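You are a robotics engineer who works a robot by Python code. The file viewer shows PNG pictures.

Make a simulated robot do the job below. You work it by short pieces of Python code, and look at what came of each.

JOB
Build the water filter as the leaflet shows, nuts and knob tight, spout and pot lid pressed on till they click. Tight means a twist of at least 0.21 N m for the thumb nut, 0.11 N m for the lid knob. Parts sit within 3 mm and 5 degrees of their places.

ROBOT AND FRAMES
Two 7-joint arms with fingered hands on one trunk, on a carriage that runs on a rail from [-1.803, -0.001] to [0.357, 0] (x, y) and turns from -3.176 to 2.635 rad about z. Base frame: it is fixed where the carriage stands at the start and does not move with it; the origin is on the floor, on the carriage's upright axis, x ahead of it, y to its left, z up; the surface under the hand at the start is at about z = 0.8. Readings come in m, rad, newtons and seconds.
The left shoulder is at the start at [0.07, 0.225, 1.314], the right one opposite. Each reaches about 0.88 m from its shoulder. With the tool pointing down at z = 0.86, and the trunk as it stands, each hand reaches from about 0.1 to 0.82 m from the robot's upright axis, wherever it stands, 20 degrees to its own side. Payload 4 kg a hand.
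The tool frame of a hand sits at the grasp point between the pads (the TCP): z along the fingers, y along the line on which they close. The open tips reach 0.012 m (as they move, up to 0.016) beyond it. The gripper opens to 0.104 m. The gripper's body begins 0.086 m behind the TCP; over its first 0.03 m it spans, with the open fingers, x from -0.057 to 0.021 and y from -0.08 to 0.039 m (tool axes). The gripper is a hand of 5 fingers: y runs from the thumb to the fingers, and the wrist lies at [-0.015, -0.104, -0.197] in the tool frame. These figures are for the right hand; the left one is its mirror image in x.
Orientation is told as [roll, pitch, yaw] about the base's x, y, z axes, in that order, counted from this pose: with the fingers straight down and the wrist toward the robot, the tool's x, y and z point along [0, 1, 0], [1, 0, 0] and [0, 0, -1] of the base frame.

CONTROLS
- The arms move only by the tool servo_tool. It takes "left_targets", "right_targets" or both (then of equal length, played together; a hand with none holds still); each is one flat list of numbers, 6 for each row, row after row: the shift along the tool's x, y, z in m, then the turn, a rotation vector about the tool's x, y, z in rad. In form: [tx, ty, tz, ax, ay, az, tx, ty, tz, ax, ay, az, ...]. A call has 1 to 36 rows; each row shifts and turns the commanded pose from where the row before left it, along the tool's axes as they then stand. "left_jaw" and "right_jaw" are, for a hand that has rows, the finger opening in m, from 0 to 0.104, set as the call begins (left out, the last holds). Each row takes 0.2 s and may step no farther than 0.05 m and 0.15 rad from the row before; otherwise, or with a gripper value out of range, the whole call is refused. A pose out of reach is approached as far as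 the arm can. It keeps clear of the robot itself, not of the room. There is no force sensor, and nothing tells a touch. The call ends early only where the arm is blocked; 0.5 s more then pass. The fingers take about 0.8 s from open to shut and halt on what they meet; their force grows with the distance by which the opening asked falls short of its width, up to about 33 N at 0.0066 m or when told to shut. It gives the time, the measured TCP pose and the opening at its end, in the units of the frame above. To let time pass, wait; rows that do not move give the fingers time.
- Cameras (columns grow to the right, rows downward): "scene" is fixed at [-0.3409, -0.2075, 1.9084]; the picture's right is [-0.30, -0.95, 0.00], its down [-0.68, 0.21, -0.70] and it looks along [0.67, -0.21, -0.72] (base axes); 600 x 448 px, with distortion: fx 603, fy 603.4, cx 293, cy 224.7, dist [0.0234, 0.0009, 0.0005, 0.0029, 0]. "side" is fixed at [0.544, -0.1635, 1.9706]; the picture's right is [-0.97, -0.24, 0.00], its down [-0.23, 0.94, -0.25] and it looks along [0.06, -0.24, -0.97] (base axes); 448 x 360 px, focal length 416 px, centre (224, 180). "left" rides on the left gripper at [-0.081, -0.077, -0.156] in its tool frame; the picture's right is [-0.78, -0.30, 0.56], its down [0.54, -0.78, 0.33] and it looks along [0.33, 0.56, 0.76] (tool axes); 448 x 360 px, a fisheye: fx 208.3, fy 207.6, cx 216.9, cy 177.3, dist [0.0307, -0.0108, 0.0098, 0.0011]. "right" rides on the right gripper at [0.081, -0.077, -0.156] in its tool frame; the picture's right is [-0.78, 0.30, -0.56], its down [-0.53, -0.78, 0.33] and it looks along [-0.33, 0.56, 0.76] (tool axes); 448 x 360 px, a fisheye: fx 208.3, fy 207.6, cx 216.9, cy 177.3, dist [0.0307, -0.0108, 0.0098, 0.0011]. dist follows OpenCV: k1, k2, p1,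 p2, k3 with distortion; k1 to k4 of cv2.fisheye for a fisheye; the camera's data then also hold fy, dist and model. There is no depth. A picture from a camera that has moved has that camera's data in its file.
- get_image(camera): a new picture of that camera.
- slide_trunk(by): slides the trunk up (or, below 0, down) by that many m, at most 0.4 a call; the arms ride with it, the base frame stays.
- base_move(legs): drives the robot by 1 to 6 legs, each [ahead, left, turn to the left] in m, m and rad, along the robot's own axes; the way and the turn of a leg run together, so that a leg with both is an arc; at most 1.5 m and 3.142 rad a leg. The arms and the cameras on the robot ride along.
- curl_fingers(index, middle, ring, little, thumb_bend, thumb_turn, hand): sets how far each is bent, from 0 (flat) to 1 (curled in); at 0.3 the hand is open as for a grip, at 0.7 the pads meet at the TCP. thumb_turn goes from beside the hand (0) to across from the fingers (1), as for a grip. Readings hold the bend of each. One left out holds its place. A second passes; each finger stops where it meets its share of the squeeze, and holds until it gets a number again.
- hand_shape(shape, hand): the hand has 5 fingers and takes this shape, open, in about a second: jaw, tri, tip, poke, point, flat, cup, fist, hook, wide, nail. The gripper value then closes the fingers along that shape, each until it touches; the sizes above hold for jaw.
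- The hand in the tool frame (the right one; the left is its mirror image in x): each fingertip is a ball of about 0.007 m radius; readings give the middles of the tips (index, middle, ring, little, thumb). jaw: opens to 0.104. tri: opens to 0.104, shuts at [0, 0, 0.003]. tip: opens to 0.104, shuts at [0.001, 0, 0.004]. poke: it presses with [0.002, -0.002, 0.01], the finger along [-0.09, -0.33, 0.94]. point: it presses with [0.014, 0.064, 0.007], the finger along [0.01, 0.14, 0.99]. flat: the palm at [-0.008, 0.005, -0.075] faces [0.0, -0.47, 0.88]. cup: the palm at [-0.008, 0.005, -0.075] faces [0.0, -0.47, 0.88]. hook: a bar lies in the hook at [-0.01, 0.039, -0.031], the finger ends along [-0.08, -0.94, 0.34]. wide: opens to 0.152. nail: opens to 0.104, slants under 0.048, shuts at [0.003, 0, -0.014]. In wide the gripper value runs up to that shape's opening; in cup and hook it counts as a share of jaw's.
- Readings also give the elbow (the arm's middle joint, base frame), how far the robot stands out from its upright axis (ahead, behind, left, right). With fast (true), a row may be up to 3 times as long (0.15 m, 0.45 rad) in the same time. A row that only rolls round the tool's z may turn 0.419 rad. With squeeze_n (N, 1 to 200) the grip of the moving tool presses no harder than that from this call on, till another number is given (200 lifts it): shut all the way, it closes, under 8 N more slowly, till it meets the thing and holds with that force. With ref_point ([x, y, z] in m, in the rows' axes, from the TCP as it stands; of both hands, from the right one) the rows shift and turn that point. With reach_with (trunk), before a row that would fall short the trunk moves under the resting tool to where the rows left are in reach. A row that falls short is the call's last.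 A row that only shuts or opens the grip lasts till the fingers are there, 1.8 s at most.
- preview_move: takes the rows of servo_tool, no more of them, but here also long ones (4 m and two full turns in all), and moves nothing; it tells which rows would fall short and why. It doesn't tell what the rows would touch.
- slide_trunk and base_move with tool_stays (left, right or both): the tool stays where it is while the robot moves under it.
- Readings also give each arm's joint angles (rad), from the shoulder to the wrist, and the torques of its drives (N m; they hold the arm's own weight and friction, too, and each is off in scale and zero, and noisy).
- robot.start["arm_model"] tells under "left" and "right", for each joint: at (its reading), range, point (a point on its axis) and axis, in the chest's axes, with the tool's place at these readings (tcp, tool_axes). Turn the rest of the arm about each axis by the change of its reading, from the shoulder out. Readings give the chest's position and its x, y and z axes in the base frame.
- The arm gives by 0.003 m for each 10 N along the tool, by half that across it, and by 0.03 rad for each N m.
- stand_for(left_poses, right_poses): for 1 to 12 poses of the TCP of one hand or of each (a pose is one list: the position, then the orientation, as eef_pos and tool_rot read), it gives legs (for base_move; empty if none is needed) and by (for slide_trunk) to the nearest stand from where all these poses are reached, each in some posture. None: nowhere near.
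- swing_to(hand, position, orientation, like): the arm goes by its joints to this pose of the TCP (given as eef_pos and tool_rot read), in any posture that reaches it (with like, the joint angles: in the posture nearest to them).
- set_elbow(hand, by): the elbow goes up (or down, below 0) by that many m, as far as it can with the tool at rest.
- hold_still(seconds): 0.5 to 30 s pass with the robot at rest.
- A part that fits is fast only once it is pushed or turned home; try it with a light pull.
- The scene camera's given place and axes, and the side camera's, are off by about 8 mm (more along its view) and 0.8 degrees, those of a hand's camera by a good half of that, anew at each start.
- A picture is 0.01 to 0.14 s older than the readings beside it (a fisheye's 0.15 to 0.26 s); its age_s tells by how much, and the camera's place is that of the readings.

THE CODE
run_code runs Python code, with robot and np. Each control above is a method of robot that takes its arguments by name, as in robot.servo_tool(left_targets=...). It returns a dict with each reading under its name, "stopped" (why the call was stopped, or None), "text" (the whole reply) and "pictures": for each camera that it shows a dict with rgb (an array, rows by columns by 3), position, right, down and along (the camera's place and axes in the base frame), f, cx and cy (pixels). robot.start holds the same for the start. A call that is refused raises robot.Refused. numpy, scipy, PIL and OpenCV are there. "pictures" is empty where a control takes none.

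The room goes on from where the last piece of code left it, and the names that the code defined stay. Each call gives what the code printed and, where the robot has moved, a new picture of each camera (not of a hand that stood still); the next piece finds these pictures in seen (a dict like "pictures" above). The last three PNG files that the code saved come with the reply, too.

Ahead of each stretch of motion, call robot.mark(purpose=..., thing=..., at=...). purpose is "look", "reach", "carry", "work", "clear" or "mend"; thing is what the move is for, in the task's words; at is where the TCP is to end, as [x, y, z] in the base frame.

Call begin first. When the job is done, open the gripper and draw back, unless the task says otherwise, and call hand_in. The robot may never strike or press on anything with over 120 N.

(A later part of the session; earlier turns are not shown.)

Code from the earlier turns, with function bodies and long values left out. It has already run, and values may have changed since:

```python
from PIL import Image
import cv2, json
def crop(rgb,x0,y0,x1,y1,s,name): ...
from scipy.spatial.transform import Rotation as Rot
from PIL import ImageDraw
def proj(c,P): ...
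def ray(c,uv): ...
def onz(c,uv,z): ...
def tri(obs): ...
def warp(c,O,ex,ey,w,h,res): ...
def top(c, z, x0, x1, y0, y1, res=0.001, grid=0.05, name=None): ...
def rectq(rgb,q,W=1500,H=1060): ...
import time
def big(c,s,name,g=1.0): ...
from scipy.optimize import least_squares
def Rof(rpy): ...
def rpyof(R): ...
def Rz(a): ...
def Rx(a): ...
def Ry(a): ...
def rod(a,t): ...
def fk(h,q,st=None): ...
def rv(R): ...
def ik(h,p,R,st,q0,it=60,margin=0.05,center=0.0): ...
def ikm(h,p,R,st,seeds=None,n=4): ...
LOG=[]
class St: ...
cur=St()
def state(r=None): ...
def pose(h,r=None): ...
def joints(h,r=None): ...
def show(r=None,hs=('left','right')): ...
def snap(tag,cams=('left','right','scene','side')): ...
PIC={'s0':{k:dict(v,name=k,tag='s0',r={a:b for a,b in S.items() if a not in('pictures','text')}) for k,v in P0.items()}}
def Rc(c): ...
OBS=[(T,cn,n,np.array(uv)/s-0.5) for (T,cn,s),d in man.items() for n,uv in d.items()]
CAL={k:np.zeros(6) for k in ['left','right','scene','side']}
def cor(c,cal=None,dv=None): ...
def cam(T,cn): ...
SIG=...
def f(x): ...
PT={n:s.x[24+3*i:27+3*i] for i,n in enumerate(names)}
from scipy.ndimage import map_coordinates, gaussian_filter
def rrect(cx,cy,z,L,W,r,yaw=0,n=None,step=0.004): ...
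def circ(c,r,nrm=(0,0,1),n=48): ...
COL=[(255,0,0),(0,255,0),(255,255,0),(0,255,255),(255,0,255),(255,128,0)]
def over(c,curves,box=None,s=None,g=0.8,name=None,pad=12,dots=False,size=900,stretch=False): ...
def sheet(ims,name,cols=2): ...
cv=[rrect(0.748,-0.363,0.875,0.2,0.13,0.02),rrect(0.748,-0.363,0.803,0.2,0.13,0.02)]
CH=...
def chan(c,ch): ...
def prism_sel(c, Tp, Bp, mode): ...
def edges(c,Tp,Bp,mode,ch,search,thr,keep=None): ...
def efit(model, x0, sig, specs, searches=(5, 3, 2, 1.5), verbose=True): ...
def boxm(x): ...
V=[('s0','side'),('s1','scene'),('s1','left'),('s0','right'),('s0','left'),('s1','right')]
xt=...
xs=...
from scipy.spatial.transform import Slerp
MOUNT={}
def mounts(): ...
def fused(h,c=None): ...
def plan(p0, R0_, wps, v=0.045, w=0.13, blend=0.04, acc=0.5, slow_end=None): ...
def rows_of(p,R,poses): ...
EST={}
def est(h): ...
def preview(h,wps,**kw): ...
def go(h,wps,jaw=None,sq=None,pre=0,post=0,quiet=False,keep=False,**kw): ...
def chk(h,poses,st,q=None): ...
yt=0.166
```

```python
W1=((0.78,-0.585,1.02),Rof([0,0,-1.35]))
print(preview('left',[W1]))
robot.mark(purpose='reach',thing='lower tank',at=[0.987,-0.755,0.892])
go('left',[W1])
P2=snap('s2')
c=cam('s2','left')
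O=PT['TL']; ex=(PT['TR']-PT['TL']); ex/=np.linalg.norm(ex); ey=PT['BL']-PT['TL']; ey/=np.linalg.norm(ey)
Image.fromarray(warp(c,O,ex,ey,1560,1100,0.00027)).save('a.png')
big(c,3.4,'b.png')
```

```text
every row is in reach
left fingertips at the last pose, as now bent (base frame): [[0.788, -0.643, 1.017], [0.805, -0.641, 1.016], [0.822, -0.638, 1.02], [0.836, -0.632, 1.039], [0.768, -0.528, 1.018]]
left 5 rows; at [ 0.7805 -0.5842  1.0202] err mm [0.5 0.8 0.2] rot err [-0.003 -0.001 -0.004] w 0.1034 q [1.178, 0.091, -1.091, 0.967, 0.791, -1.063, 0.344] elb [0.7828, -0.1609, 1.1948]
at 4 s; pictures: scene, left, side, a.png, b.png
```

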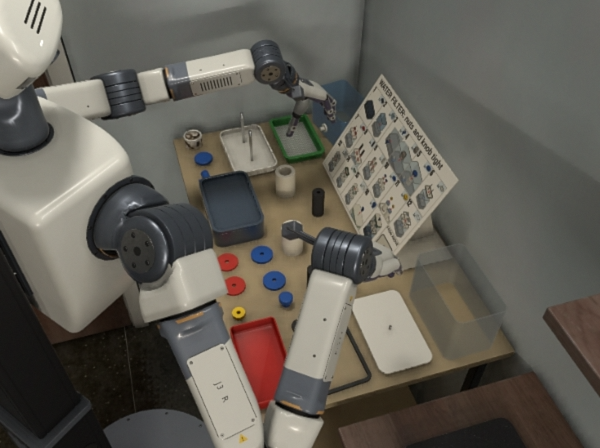

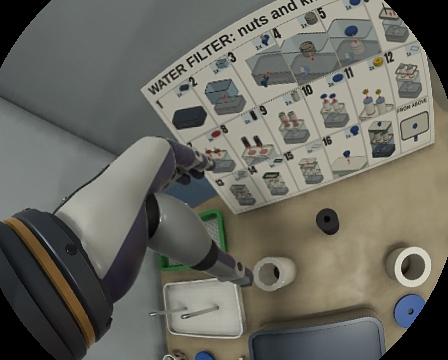

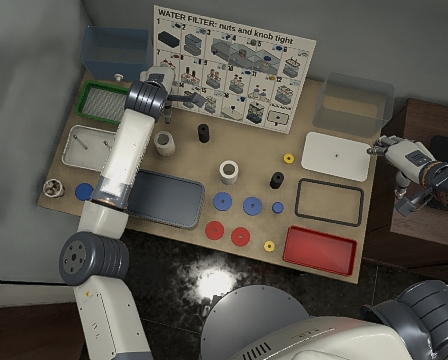

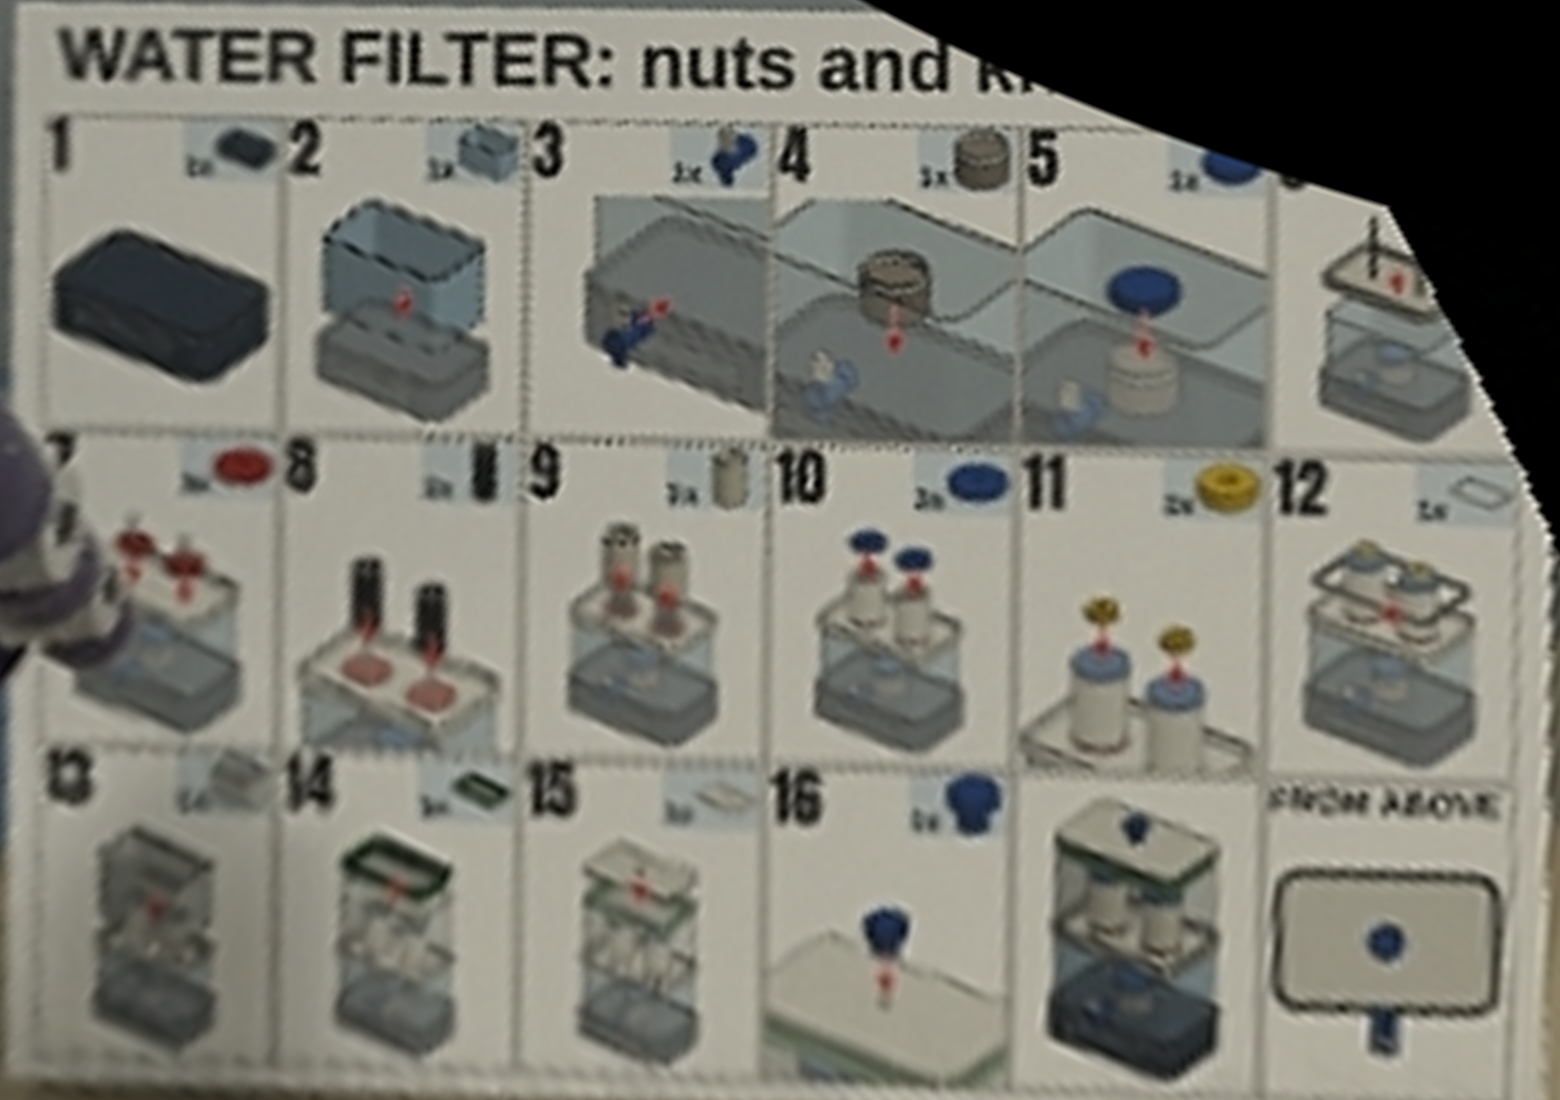

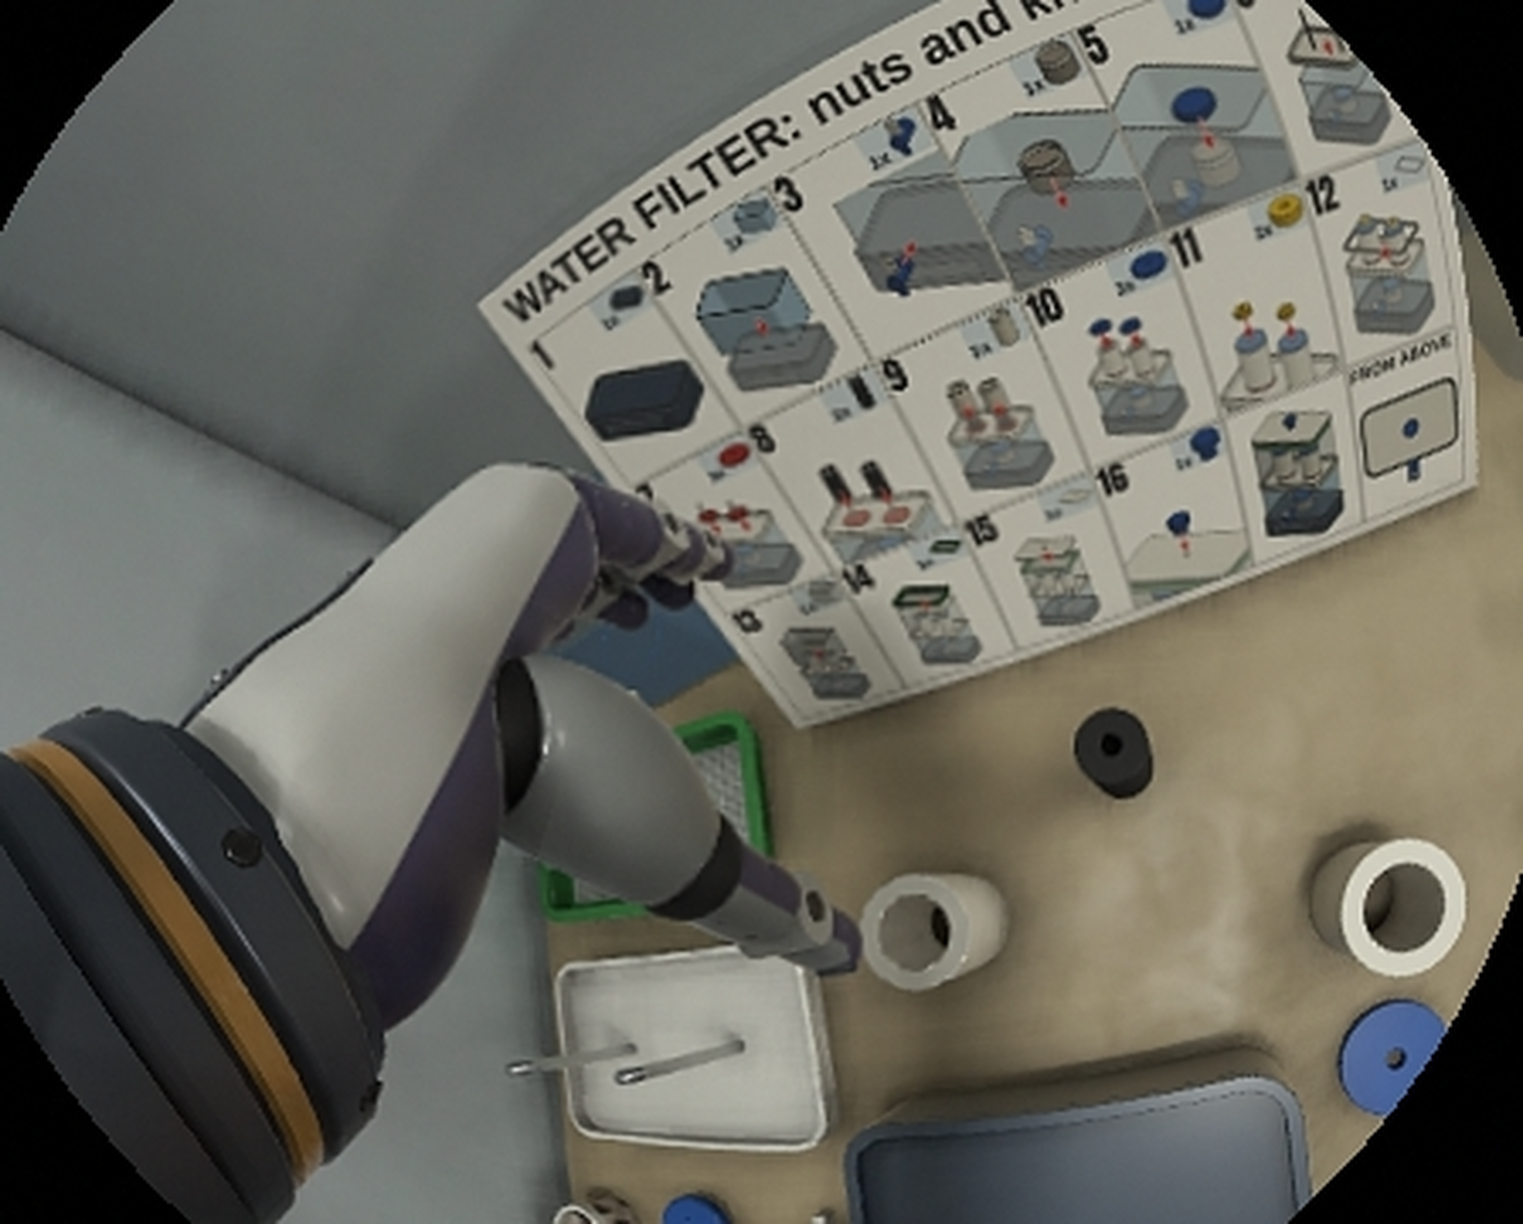

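```python
cur.r=robot.base_move(legs=[[0,0,-0.93]],tool_stays='left'); show()
if not cur.r['stopped']:
    cur.r=robot.slide_trunk(by=-0.14,tool_stays='left'); show()
    cur.r=robot.hand_shape(shape='wide',hand='left'); print(cur.r['left_fingertips'],cur.r['left_gripper_width'])
EST.clear()
P3=snap('s3')
```

```text
t 12.2 stopped None base [0.3545, -0.0012, -1.833] chest z 1.3135
  left [0.7849, -0.5827, 1.0204] [0.001, -0.003, -1.344] w 0.1034 jaw q [0.51, 1.721, -0.929, 1.868, 0.953, -0.707, 1.077] elb [0.8886, -0.204, 1.3535] tq [7.18, 14.34, 5.54, -1.46, -0.4, 0.63, 0.13]
  right [-0.109, -0.2122, 1.072] [0.001, 0.003, -1.831] w 0.1035 jaw q [-0.532, 0.717, 0.822, 2.51, 1.014, -1.541, 0.206] elb [-0.0744, 0.162, 1.0966] tq [0.53, 8.27, 5.13, 3.26, -0.16, 0.8, 0.17]
t 14.9 stopped None base [0.3545, -0.0012, -1.833] chest z 1.1739
  left [0.7833, -0.5811, 1.0217] [0.001, -0.003, -1.344] w 0.1034 jaw q [0.616, 1.855, -0.681, 1.904, 1.318, -0.958, 0.806] elb [0.8831, -0.1772, 1.2523] tq [6.87, 12.99, 6.64, -2.56, -0.51, 0.82, 0.12]
  right [-0.1101, -0.2124, 0.9328] [0.001, 0.003, -1.831] w 0.1035 jaw q [-0.532, 0.721, 0.824, 2.51, 1.018, -1.543, 0.209] elb [-0.0792, 0.1615, 0.9576] tq [0.24, 7.56, 5.1, 3.15, -0.2, 0.84, 0.2]
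[[-0.0049, 0.0823, -0.0132], [0.0116, 0.0813, -0.0117], [0.0281, 0.0789, -0.0135], [0.0452, 0.0743, -0.0333], [0.0015, -0.0829, -0.0143]] 0.1495
at 16 s; pictures: scene, right, left, side
```

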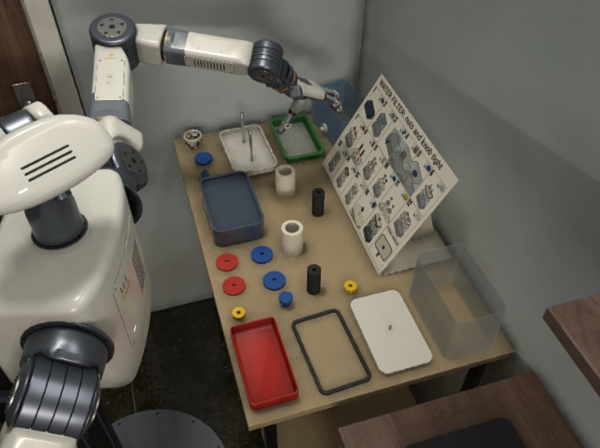

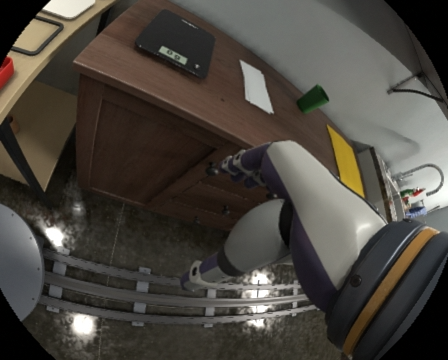

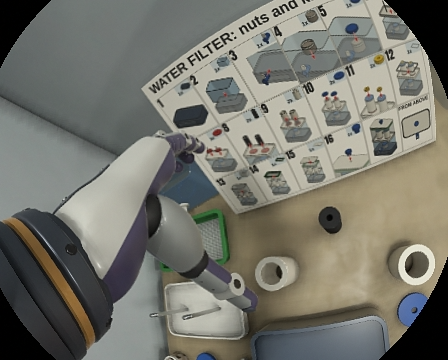

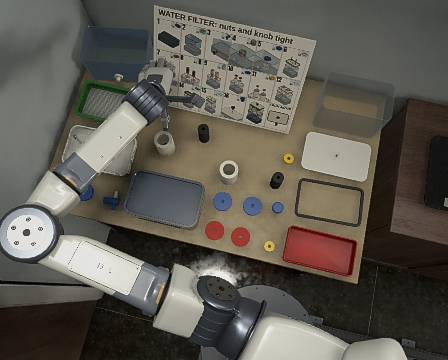

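```python
def vline(obs):
    A=[];b=[]
    for c,uv in obs:
        d=ray(c,uv); n=np.array([-d[1],d[0]]); n/=np.linalg.norm(n); A.append(n); b.append(n@c['position'][:2])
    x=np.linalg.lstsq(np.array(A),np.array(b),rcond=None)[0]; return x,np.array(A)@x-b
print(vline([(cam('s0','scene'),(364,10)),(cam('s0','scene'),(359,75)),(cam('s0','side'),(84,8)),(cam('s1','left'),(44,15)),(cam('s1','left'),(180,116)),(cam('s2','left'),(3,97)),(cam('s2','left'),(112,153)),(cam('s0','right'),(420,61)),(cam('s0','right'),(320,119))]))
print(onz(cam('s3','scene'),(514,352),0.802),onz(cam('s3','side'),(312,79),0.802))
tl=0.38
Rg=Rz(yt)@Ry(-tl)@Rof([0,0,-np.pi/2]); pg=np.array([0.9986,-0.7527,0.892])+Rz(yt)@[-0.005,0,0]
wp=[((0.95,-0.62,1.0),Rg),(pg+[0,0.01,0.065],Rg)]
print(preview('left',wp+[(pg,Rg),(pg+[0,0,0.14],Rg)]))
```

```text
(array([ 1.1106, -0.8419]), array([-0.0007,  0.002 , -0.0041, -0.0016, -0.0085,  0.0078,  0.0064, -0.001 , -0.0004]))
[ 0.1848 -0.8409  0.802 ] [ 0.4161 -0.8439  0.802 ]
every row is in reach
left fingertips at the last pose, as now bent (base frame): [[0.999, -0.836, 1.042], [1.015, -0.834, 1.047], [1.029, -0.828, 1.055], [1.037, -0.822, 1.079], [0.976, -0.673, 1.045]]
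at 16 s; pictures: scene, side
```

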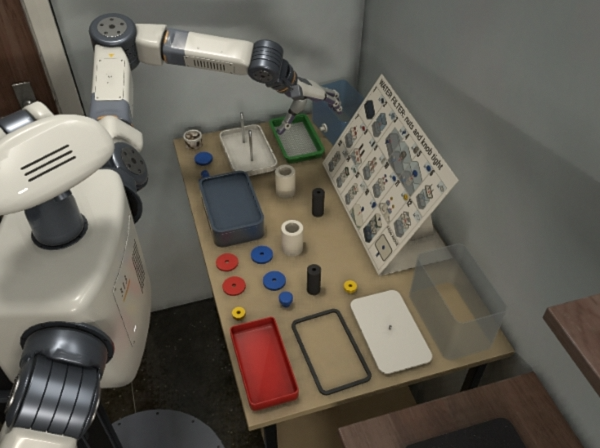

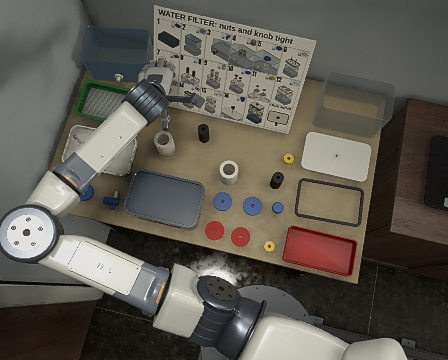

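```python
go('left',[((0.95,-0.62,1.0),Rg),(pg+[0,0.008,0.055],Rg)],jaw=0.128)
print(cur.r['left_fingertips'])
P4=snap('s4')
def tips(h,r=None):
    r=r or cur.r; p,R=pose(h,r); return p+np.array(r[h+'_fingertips'])@R.T
c=cam('s4','left')
over(c,list(boxm(xt)['b'])+list(tips('left')),box=(0,0,448,360),s=3.4,name='a.png')
sheet([over(cam('s4',k),list(boxm(xt)['b'])+list(tips('left')),size=750) for k in ['side','scene']],'b.png')
```

```text
left 9 rows; at [ 0.9939 -0.7454  0.9473] err mm [0.2 0.1 0.3] rot err [0.003 0.005 0.002] w 0.1277 q [1.079, 1.045, -0.497, 0.602, 0.7, -1.0, -0.272] elb [0.7924, -0.3598, 1.1036]
[[-0.0069, 0.0704, -0.0039], [0.0114, 0.0714, -0.0028], [0.0283, 0.0717, -0.0073], [0.0433, 0.0682, -0.0282], [0.0001, -0.0714, -0.0052]]
at 18 s; pictures: scene, left, side, a.png, b.png
```

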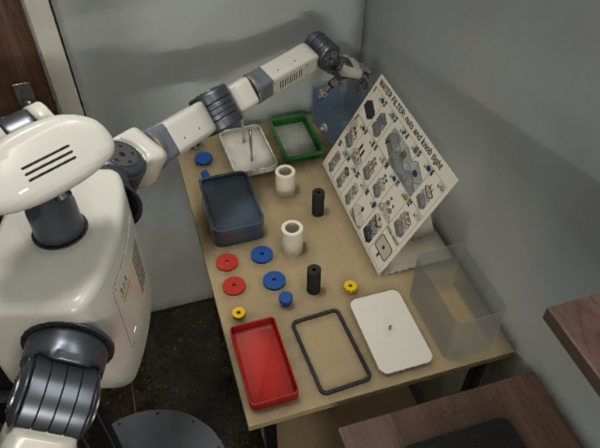

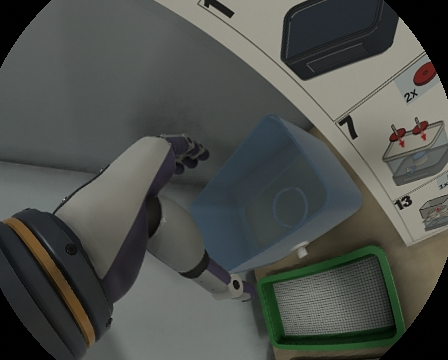

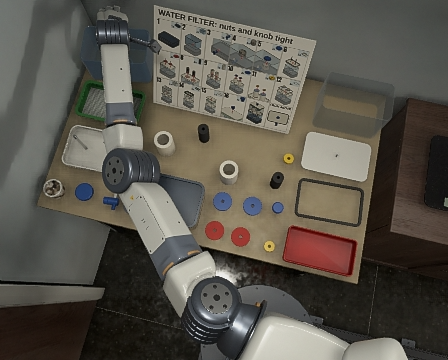

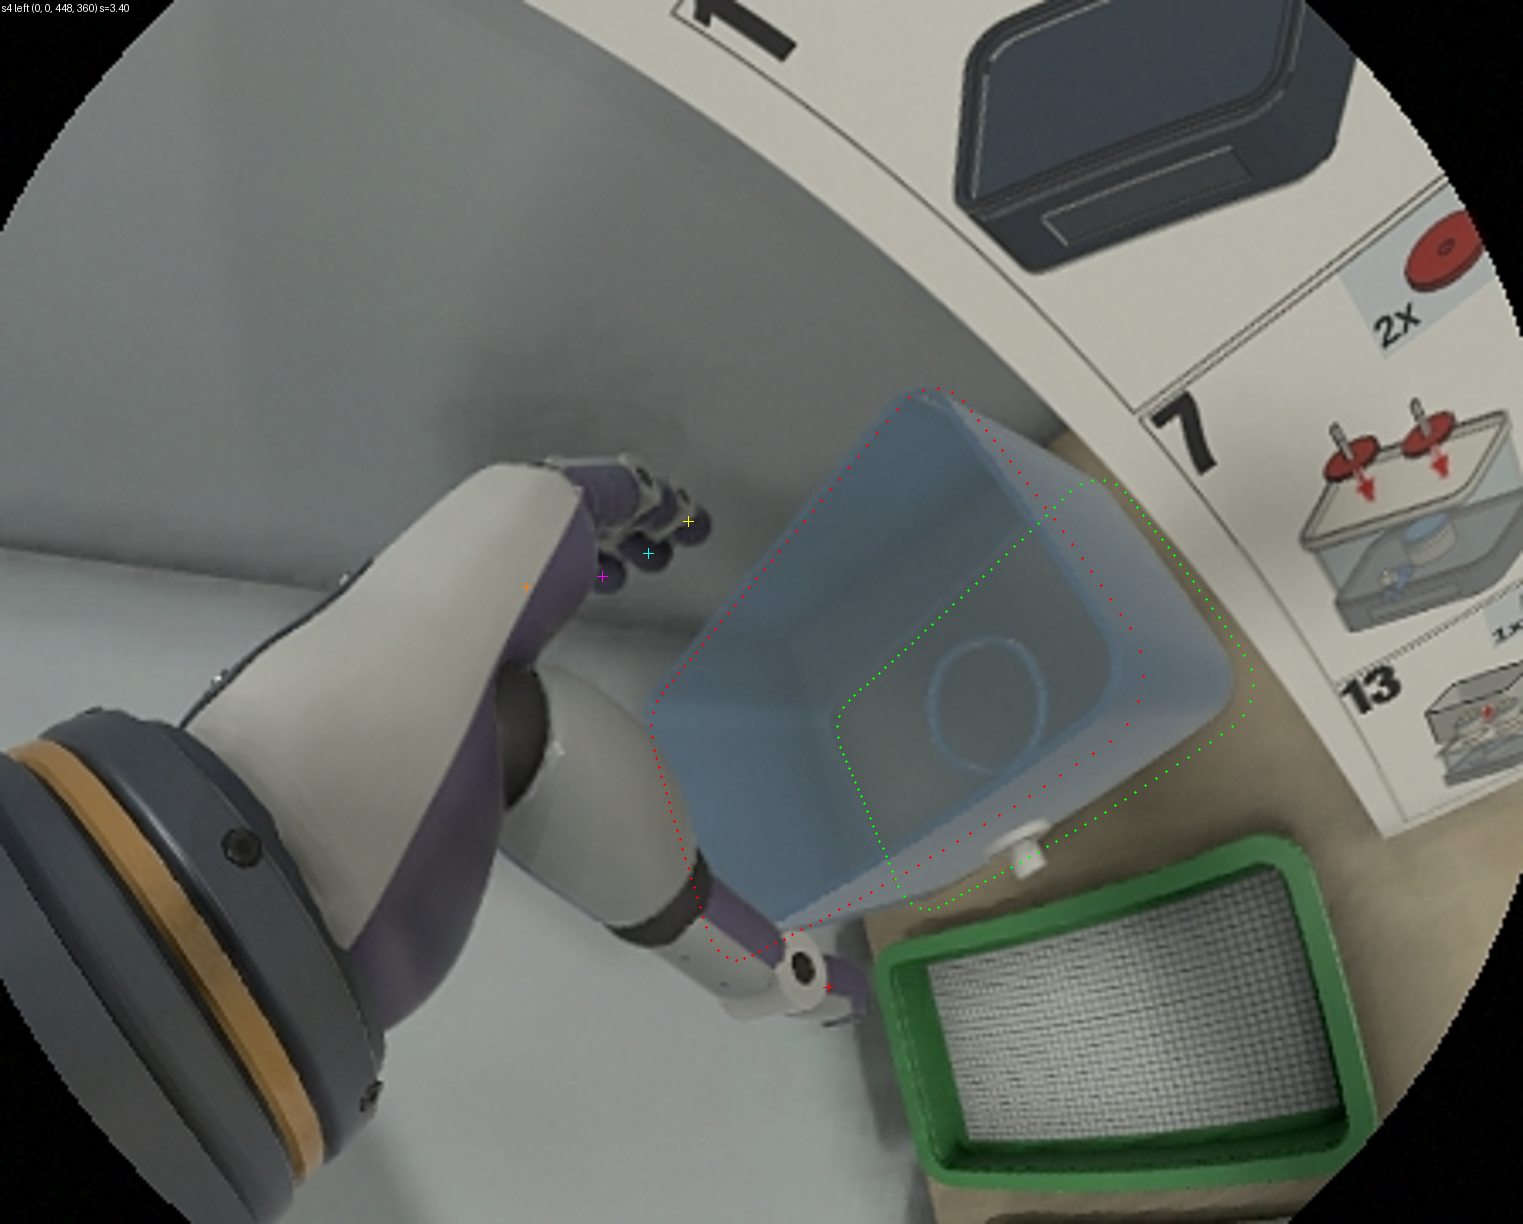

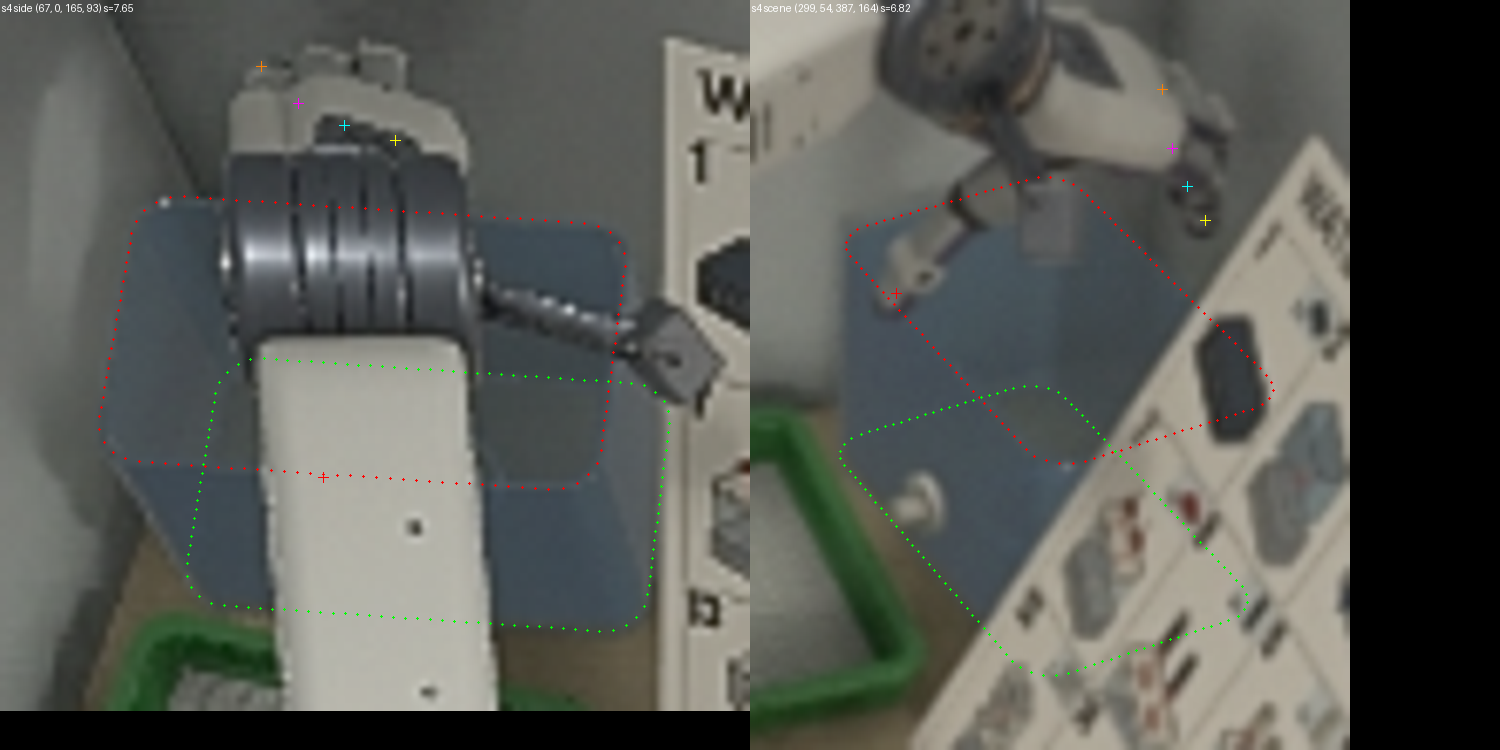

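```python
import copy
HP=np.array([(0,730),(90,695),(190,700),(350,550),(480,450),(560,445),(660,445),(750,510),(750,610),(640,645),(570,650),(690,730),(770,850),(875,910),(885,1035),(730,1035),(510,880),(490,960),(400,1045),(335,1230),(0,1230)])/3.4
HM={'left':cv2.fillPoly(np.zeros((360,448),np.uint8),[np.int32(HP)],1)}
HP2=np.c_[434.5-HP[:,0],HP[:,1]]; HP2[0,0]=448;HP2[-1,0]=448
HM['right']=cv2.fillPoly(np.zeros((360,448),np.uint8),[np.int32(HP2)],1)
def nothand(cn):
    if cn not in HM: return None
    return lambda P,q: HM[cn][np.clip(q[:,1].astype(int),0,359),np.clip(q[:,0].astype(int),0,447)]==0
PAR={}
def par(n,v,s): PAR[n]=[float(v),float(v),float(s)]
def pv(n): return PAR[n][0]
OBJ={}
def addobj(name,kind,vals,ch,thr,views,mode='sil',shared={},base='zt'):
    keys={'cyl':['x','y','h','r'],'box':['x','y','yaw','h','L','W','r']}[kind]
    sg=dict(x=.01,y=.01,h=.005,r=.003,yaw=.05,L=.01,W=.01); ks=[]
    for k,v in zip(keys,vals):
        n=shared.get(k,name+'.'+k); ks.append(n)
        if n not in PAR: par(n,v,sg[k])
    if kind=='cyl': fn=lambda a:(circ((a[0],a[1],a[4]+a[2]),a[3]),circ((a[0],a[1],a[4]),a[3]))
    else: fn=lambda a:(rrect(a[0],a[1],a[7]+a[3],a[4],a[5],a[6],a[2]),rrect(a[0],a[1],a[7],a[4],a[5],a[6],a[2]))
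    OBJ[name]=dict(keys=ks+[base],fn=fn,ch=ch,thr=thr,views=list(views),mode=mode)
def curves(name): o=OBJ[name]; return o['fn']([pv(k) for k in o['keys']])
for cn in CAL:
    for i in range(6): PAR['%s.c%d'%(cn,i)]=[CAL[cn][i],0.,SIG[cn][i]]
def ckeys(T,cn):
    ks=['%s.c%d'%(cn,i) for i in range(6)]
    if cn in('left','right'):
        k2=['%s.%s.v%d'%(T,cn,i) for i in range(6)]
        for i,k in enumerate(k2):
            if k not in PAR: par(k,0,0.0004 if i<3 else 0.001)
        ks+=k2
    return ks
_base={}
def basecam(T,cn):
    c=PIC[T][cn]
    if cn in('left','right'):
        key=(T,cn,id(c))
        if key not in _base:
            p,R=fused(cn,c); mp,mR=MOUNT[cn]; d=dict(c); d['position']=p+R@mp; d['right'],d['down'],d['along']=(R@mR).T; _base[key]=d
        return _base[key]
    return c
def camv(T,cn,a):
    a=np.asarray(a); return cor(basecam(T,cn),{cn:a[:6]+(a[6:] if len(a)>6 else 0)})
def cam(T,cn): return camv(T,cn,[pv(k) for k in ckeys(T,cn)])
mounts(); print(MOUNT)
PTS={}   # name -> list of (T,cn,uv)
TIPS=[]  # (T,cn,point in base frame,uv,sigma px)
def addpt(n,T,cn,uv):
    PTS.setdefault(n,[]).append((T,cn,np.array(uv,float)))
def joint(searches=(3,2,1.5),objs=None,fix=lambda k:False,verbose=True):
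    objs=list(OBJ) if objs is None else objs
    for se in searches:
        blocks=[]
        for n in objs:
            o=OBJ[n]; Tp,Bp=curves(n)
            for T,cn in o['views']:
                c=cam(T,cn); kh=nothand(cn) if not o.get('inhand') else None; k2=o.get('keep',{}).get((T,cn))
                kp=(lambda P,q,kh=kh,k2=k2:(kh(P,q) if kh else True)&(k2(P,q) if k2 else True)&np.ones(len(q),bool))
                e=edges(c,Tp,Bp,o['mode'],o['ch'],se,o['thr'],kp)
                if e is None or len(e[0])<6: continue
                no=len(o['keys']); Lpx=max(1.,np.ptp(e[2],axis=0).sum()); sg=0.35*max(1,np.sqrt(len(e[0])/min(25,Lpx/3)))
                def rf(a,o=o,e=e,T=T,cn=cn,no=no,cache={}):
                    ka=tuple(a[:no]); 
                    if o.get('_ka')!=ka: o['_ka']=ka; o['_cv']=o['fn'](a[:no])
                    Tp,Bp=o['_cv']; i,w,q,nn=e
                    return np.sum((proj(camv(T,cn,a[no:]),(1-w)*Tp[i]+w*Bp[i])-q)*nn,1)
                blocks.append((o['keys']+ckeys(T,cn),rf,sg,se/4.,(n,T,cn)))
        if objs==list(OBJ):
          for n,ob in PTS.items():
            if n+'.px' not in PAR:
                p=tri([(cam(T,cn),uv) for T,cn,uv in ob])[0]
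                for k,v in zip('xyz',p): par(n+'.p'+k,v,0.05)
            for T,cn,uv in ob:
                blocks.append(([n+'.p'+k for k in 'xyz']+ckeys(T,cn),lambda a,T=T,cn=cn,uv=uv:proj(camv(T,cn,a[3:]),a[:3])-uv,0.45,3.,(n,T,cn)))
          for T,cn,p,uv,sg in TIPS:
            blocks.append((ckeys(T,cn),lambda a,T=T,cn=cn,uv=uv,p=p:proj(camv(T,cn,a),p)-uv,sg,3.,('tip',T,cn)))
        keys=sorted({k for b in blocks for k in b[0] if not fix(k)}); ix={k:i for i,k in enumerate(keys)}
        for it in range(2):
            Hs=np.diag([1/PAR[k][2]**2 for k in keys]); g=np.array([(PAR[k][0]-PAR[k][1])/PAR[k][2]**2 for k in keys]); rep=[]
            for ks,rf,sg,sc,lab in blocks:
                a=np.array([pv(k) for k in ks]); r=rf(a); fr=[j for j,k in enumerate(ks) if k in ix]
                J=np.array([(rf(a+1e-6*np.eye(len(a))[j])-r)/1e-6 for j in fr[::-1]])[::-1].T
                w=1/(1+(r/sc)**2)/sg**2; id_=[ix[ks[j]] for j in fr]
                Hs[np.ix_(id_,id_)]+=J.T@(J*w[:,None]); g[id_]+=J.T@(w*r); rep.append((lab,len(r),float(np.median(np.abs(r)))))
            dx=-np.linalg.solve(Hs,g)
            for k in keys: PAR[k][0]+=dx[ix[k]]
    sd=np.sqrt(np.diag(np.linalg.inv(Hs)))
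    global SD; SD=dict(zip(keys,sd))
    for cn in CAL: CAL[cn]=np.array([pv('%s.c%d'%(cn,i)) for i in range(6)])
    if verbose:
        if objs==list(OBJ):
            for cn in CAL: print(cn,CAL[cn],np.array([SD.get('%s.c%d'%(cn,i),0) for i in range(6)]))
            for n in PTS: print(n,np.array([pv(n+'.p'+k) for k in 'xyz']))
        for n in objs: print(n,np.array([pv(k) for k in OBJ[n]['keys']]),'sd',np.round([1000*SD.get(k,0) for k in OBJ[n]['keys']],1))
        print('median res',np.median([r[2] for r in rep]),'bad',[(r[0],r[1],round(r[2],2)) for r in rep if r[2]>0.55])
for T,cn,n,uv in OBS:
    if n in('TL','TR','BL','BR','T1','rod1','rod2','S1','S2','C1','C2','R1','R2','B1','B2','N1','N2'): addpt(n,T,cn,uv)
for n,uv in dict(TL=(477,306),BL=(799,728),BR=(1478,484),C1=(1111,744),S1=(915,932),S2=(1404,908),B1=(1396,1057),rod1=(515,1069),rod2=(624,1077)).items(): addpt(n,'s2','left',np.array(uv)/3.4-0.5)
addpt('BL','s4','left',np.array((1388,838))/3.4-0.5)
for n,p in PT.items():
    if n in PTS:
        for k,v in zip('xyz',p): par(n+'.p'+k,v,0.05)
tp=tips('left',PIC['s4']['left']['r'])
for i,uv in enumerate([(692,526),(651,553),(607,576)]): TIPS.append(('s4','left',tp[i],np.array(uv)/3.4-0.5,1.2))
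par('zt',0.802,0.005)
joint(searches=(3,3))
```

```text
{'left': (array([-0.081 , -0.0771, -0.1557]), array([[-0.776 ,  0.535 ,  0.3341],
       [-0.2956, -0.7764,  0.5567],
       [ 0.5572,  0.3332,  0.7606]])), 'right': (array([ 0.081 , -0.0774, -0.1555]), array([[-0.7756, -0.5357, -0.3338],
       [ 0.2963, -0.776 ,  0.5568],
       [-0.5573,  0.3329,  0.7606]]))}
left [-0.001   0.0009  0.0009  0.0007 -0.0052  0.0002] [0.0011 0.0009 0.0019 0.0022 0.0027 0.0014]
right [-0.0003 -0.0018  0.0032 -0.0019  0.0066 -0.0041] [0.0016 0.0017 0.0015 0.0029 0.0024 0.0022]
scene [-0.0083  0.0059 -0.0092 -0.0084 -0.0043 -0.0006] [0.0047 0.0049 0.0038 0.0032 0.0031 0.0023]
side [ 0.0003 -0.0026 -0.0047  0.0053  0.0068  0.0086] [0.0051 0.0059 0.0026 0.005  0.0042 0.0021]
R1 [ 0.6029 -0.3177  0.8012]
R2 [ 0.5275 -0.3174  0.8022]
B1 [ 0.6015 -0.4041  0.8022]
B2 [ 0.5138 -0.4109  0.8041]
N2 [ 0.4411 -0.5728  0.81  ]
S2 [ 0.6022 -0.4813  0.8711]
S1 [ 0.8024 -0.5244  0.8699]
C1 [ 0.6999 -0.5815  0.8717]
C2 [ 0.4638 -0.4911  0.8714]
TL [ 0.8746 -0.8053  1.0649]
BL [ 0.8791 -0.6561  0.8022]
BR [ 0.4559 -0.6501  0.8025]
N1 [ 0.4441 -0.3088  0.8103]
TR [ 0.455 -0.803  1.062]
rod1 [ 1.0349 -0.4677  0.9061]
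rod2 [ 0.9447 -0.4698  0.9093]
T1 [ 1.1207 -0.2714  0.7934]
median res 0.19407294821482424 bad [(('S2', 's1', 'left'), 2, 0.67), (('S2', 's2', 'left'), 2, 0.62), (('S1', 's1', 'left'), 2, 0.7), (('BL', 's2', 'left'), 2, 0.84), (('BR', 's2', 'left'), 2, 0.75), (('T1', 's0', 'left'), 2, 0.65), (('T1', 's0', 'right'), 2, 0.64)]
at 18 s; pictures: none, as the robot has not moved
```

```python
PAR['zt']=[0.797,0.799,0.005]
VA=[('s0','side'),('s3','scene'),('s0','left'),('s1','left'),('s2','left'),('s3','left'),('s0','right'),('s1','right')]
VB=[('s1','side')]+VA[1:]
P3d=lambda n:np.array([pv(n+'.p'+k) for k in 'xyz'])
for n in ['R1','R2']: addobj(n,'cyl',[*P3d(n)[:2],0.004,0.0265],'red',10,VA,shared=dict(h='R.h',r='R.r'))
for n in ['B1','B2']: addobj(n,'cyl',[*P3d(n)[:2],0.006,0.0265],'blue',12,VA,shared=dict(h='B.h',r='B.r'))
for n in ['N1','N2']: addobj(n,'cyl',[*P3d(n)[:2],0.012,0.015],'yellow',10,VA,shared=dict(h='N.h',r='N.r'))
for n in ['S1','S2']: addobj(n,'cyl',[*P3d(n)[:2],0.074,0.025],'white',6,VA,shared=dict(h='S.h',r='S.r'))
for n in ['C1','C2']: addobj(n,'cyl',[*P3d(n)[:2],0.074,0.0145],'dark',15,VA,shared=dict(h='C.h',r='C.r'))
addobj('PL','cyl',[0.994,-0.338,0.01,0.026],'blue',12,VA)
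addobj('stand','box',[0.757,-0.3665,0,0.06,0.203,0.129,0.023],'blue',5,VA)
addobj('tank','box',[1.008,-0.7595,0.166,0.11,0.188,0.114,0.017],'blue',4,VA+[('s4','left')])
addobj('sieve','box',[1.003,-0.607,0.0,0.03,0.18,0.11,0.015],'green',6,VA+[('s4','left')])
addobj('red','box',[0.307,-0.327,0.0,0.02,0.195,0.10,0.008],'red',10,[VA[0],VA[1],VA[6],VA[7]])
addobj('lid','box',[0.311,-0.607,0.0,0.01,0.19,0.118,0.02],'white',10,VB)
for n in ['R1','R2','B1','B2','N1','N2','S1','S2','C1','C2']: PTS.pop(n)
t0=time.time()
joint(searches=(5,3),objs=['stand','tank','sieve','red','lid','PL'],fix=lambda k:'.c' in k or '.v' in k or k=='zt',verbose=False)
joint(searches=(3,2,1.5)); print(time.time()-t0)
def allcv(ns): return [a for n in ns for a in curves(n)]
over(cam('s4','left'),allcv(['tank','sieve'])+list(tips('left')),box=(150,80,448,360),s=4.5,name='a.png')
over(cam('s3','scene'),allcv(OBJ),size=1500,name='b.png')
over(cam('s0','side'),allcv(OBJ),size=1600,name='c.png')
```

```text
left [-0.0015  0.0005  0.0008  0.0022 -0.0032 -0.0001] [0.0007 0.0006 0.001  0.001  0.0011 0.001 ]
right [ 0.001  -0.001   0.0022  0.0023  0.0073 -0.0028] [0.0008 0.0007 0.0009 0.0011 0.0011 0.0012]
scene [-0.0042 -0.0002 -0.0108 -0.0107 -0.0068  0.0022] [0.0017 0.0018 0.0017 0.0011 0.0011 0.0012]
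side [ 0.0037 -0.0021 -0.0069  0.0068  0.0044  0.0081] [0.0023 0.0027 0.0013 0.0021 0.0019 0.001 ]
TL [ 0.8756 -0.8069  1.0654]
BL [ 0.8782 -0.6565  0.8053]
BR [ 0.456  -0.6501  0.8063]
TR [ 0.4548 -0.8033  1.0651]
rod1 [ 1.0295 -0.467   0.9113]
rod2 [ 0.9404 -0.4694  0.9143]
T1 [ 1.1191 -0.272   0.7985]
R1 [ 0.6027 -0.3181  0.0008  0.0267  0.8042] sd [0.6 0.5 0.4 0.1 1.2]
R2 [ 0.5275 -0.3179  0.0008  0.0267  0.8042] sd [0.6 0.5 0.4 0.1 1.2]
B1 [ 0.6005 -0.4044  0.0024  0.0268  0.8042] sd [0.6 0.5 0.4 0.1 1.2]
B2 [ 0.5139 -0.4113  0.0024  0.0268  0.8042] sd [0.5 0.5 0.4 0.1 1.2]
N1 [ 0.4447 -0.3095  0.0108  0.0134  0.8042] sd [0.5 0.5 0.6 0.1 1.2]
N2 [ 0.4412 -0.5735  0.0108  0.0134  0.8042] sd [0.5 0.6 0.6 0.1 1.2]
S1 [ 0.8005 -0.5245  0.0713  0.0254  0.8042] sd [0.8 0.6 0.4 0.1 1.2]
S2 [ 0.6007 -0.4823  0.0713  0.0254  0.8042] sd [0.6 0.5 0.4 0.1 1.2]
C1 [ 0.6989 -0.5812  0.0698  0.0159  0.8042] sd [0.6 0.6 0.4 0.1 1.2]
C2 [ 0.4635 -0.4912  0.0698  0.0159  0.8042] sd [0.5 0.5 0.4 0.1 1.2]
PL [ 0.9954 -0.3386  0.0086  0.0244  0.8042] sd [1.1 0.7 0.7 0.2 1.2]
stand [ 0.756  -0.3671 -0.0046  0.0542  0.2053  0.1292  0.026   0.8042] sd [0.8 0.5 2.4 0.5 0.5 0.4 0.7 1.2]
tank [ 1.0071 -0.761   0.1598  0.1063  0.1896  0.1153  0.0182  0.8042] sd [1.  0.9 2.5 0.7 0.7 0.7 0.9 1.2]
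sieve [ 1.0013 -0.6173 -0.0006  0.023   0.1847  0.1152  0.0135  0.8042] sd [1.  0.7 2.2 0.5 0.6 0.3 0.8 1.2]
red [ 0.3062 -0.3291 -0.0031  0.0273  0.1895  0.0998  0.0101  0.8042] sd [0.5 0.5 2.1 0.8 0.5 0.3 0.7 1.2]
lid [ 0.305  -0.6134 -0.0029  0.0085  0.1925  0.1164  0.0168  0.8042] sd [0.5 0.6 2.7 0.7 0.5 0.5 0.8 1.2]
median res 0.1663712654503088 bad [(('S2', 's0', 'right'), 15, 1.07), (('C1', 's0', 'left'), 20, 0.85), (('BL', 's2', 'left'), 2, 0.82), (('rod1', 's0', 'scene'), 2, 0.58), (('rod1', 's2', 'left'), 2, 0.55), (('T1', 's0', 'right'), 2, 0.75), (('tip', 's4', 'left'), 2, 0.66), (('tip', 's4', 'left'), 2, 0.96)]
17.65134620666504
at 18 s; pictures: a.png, b.png, c.png
```

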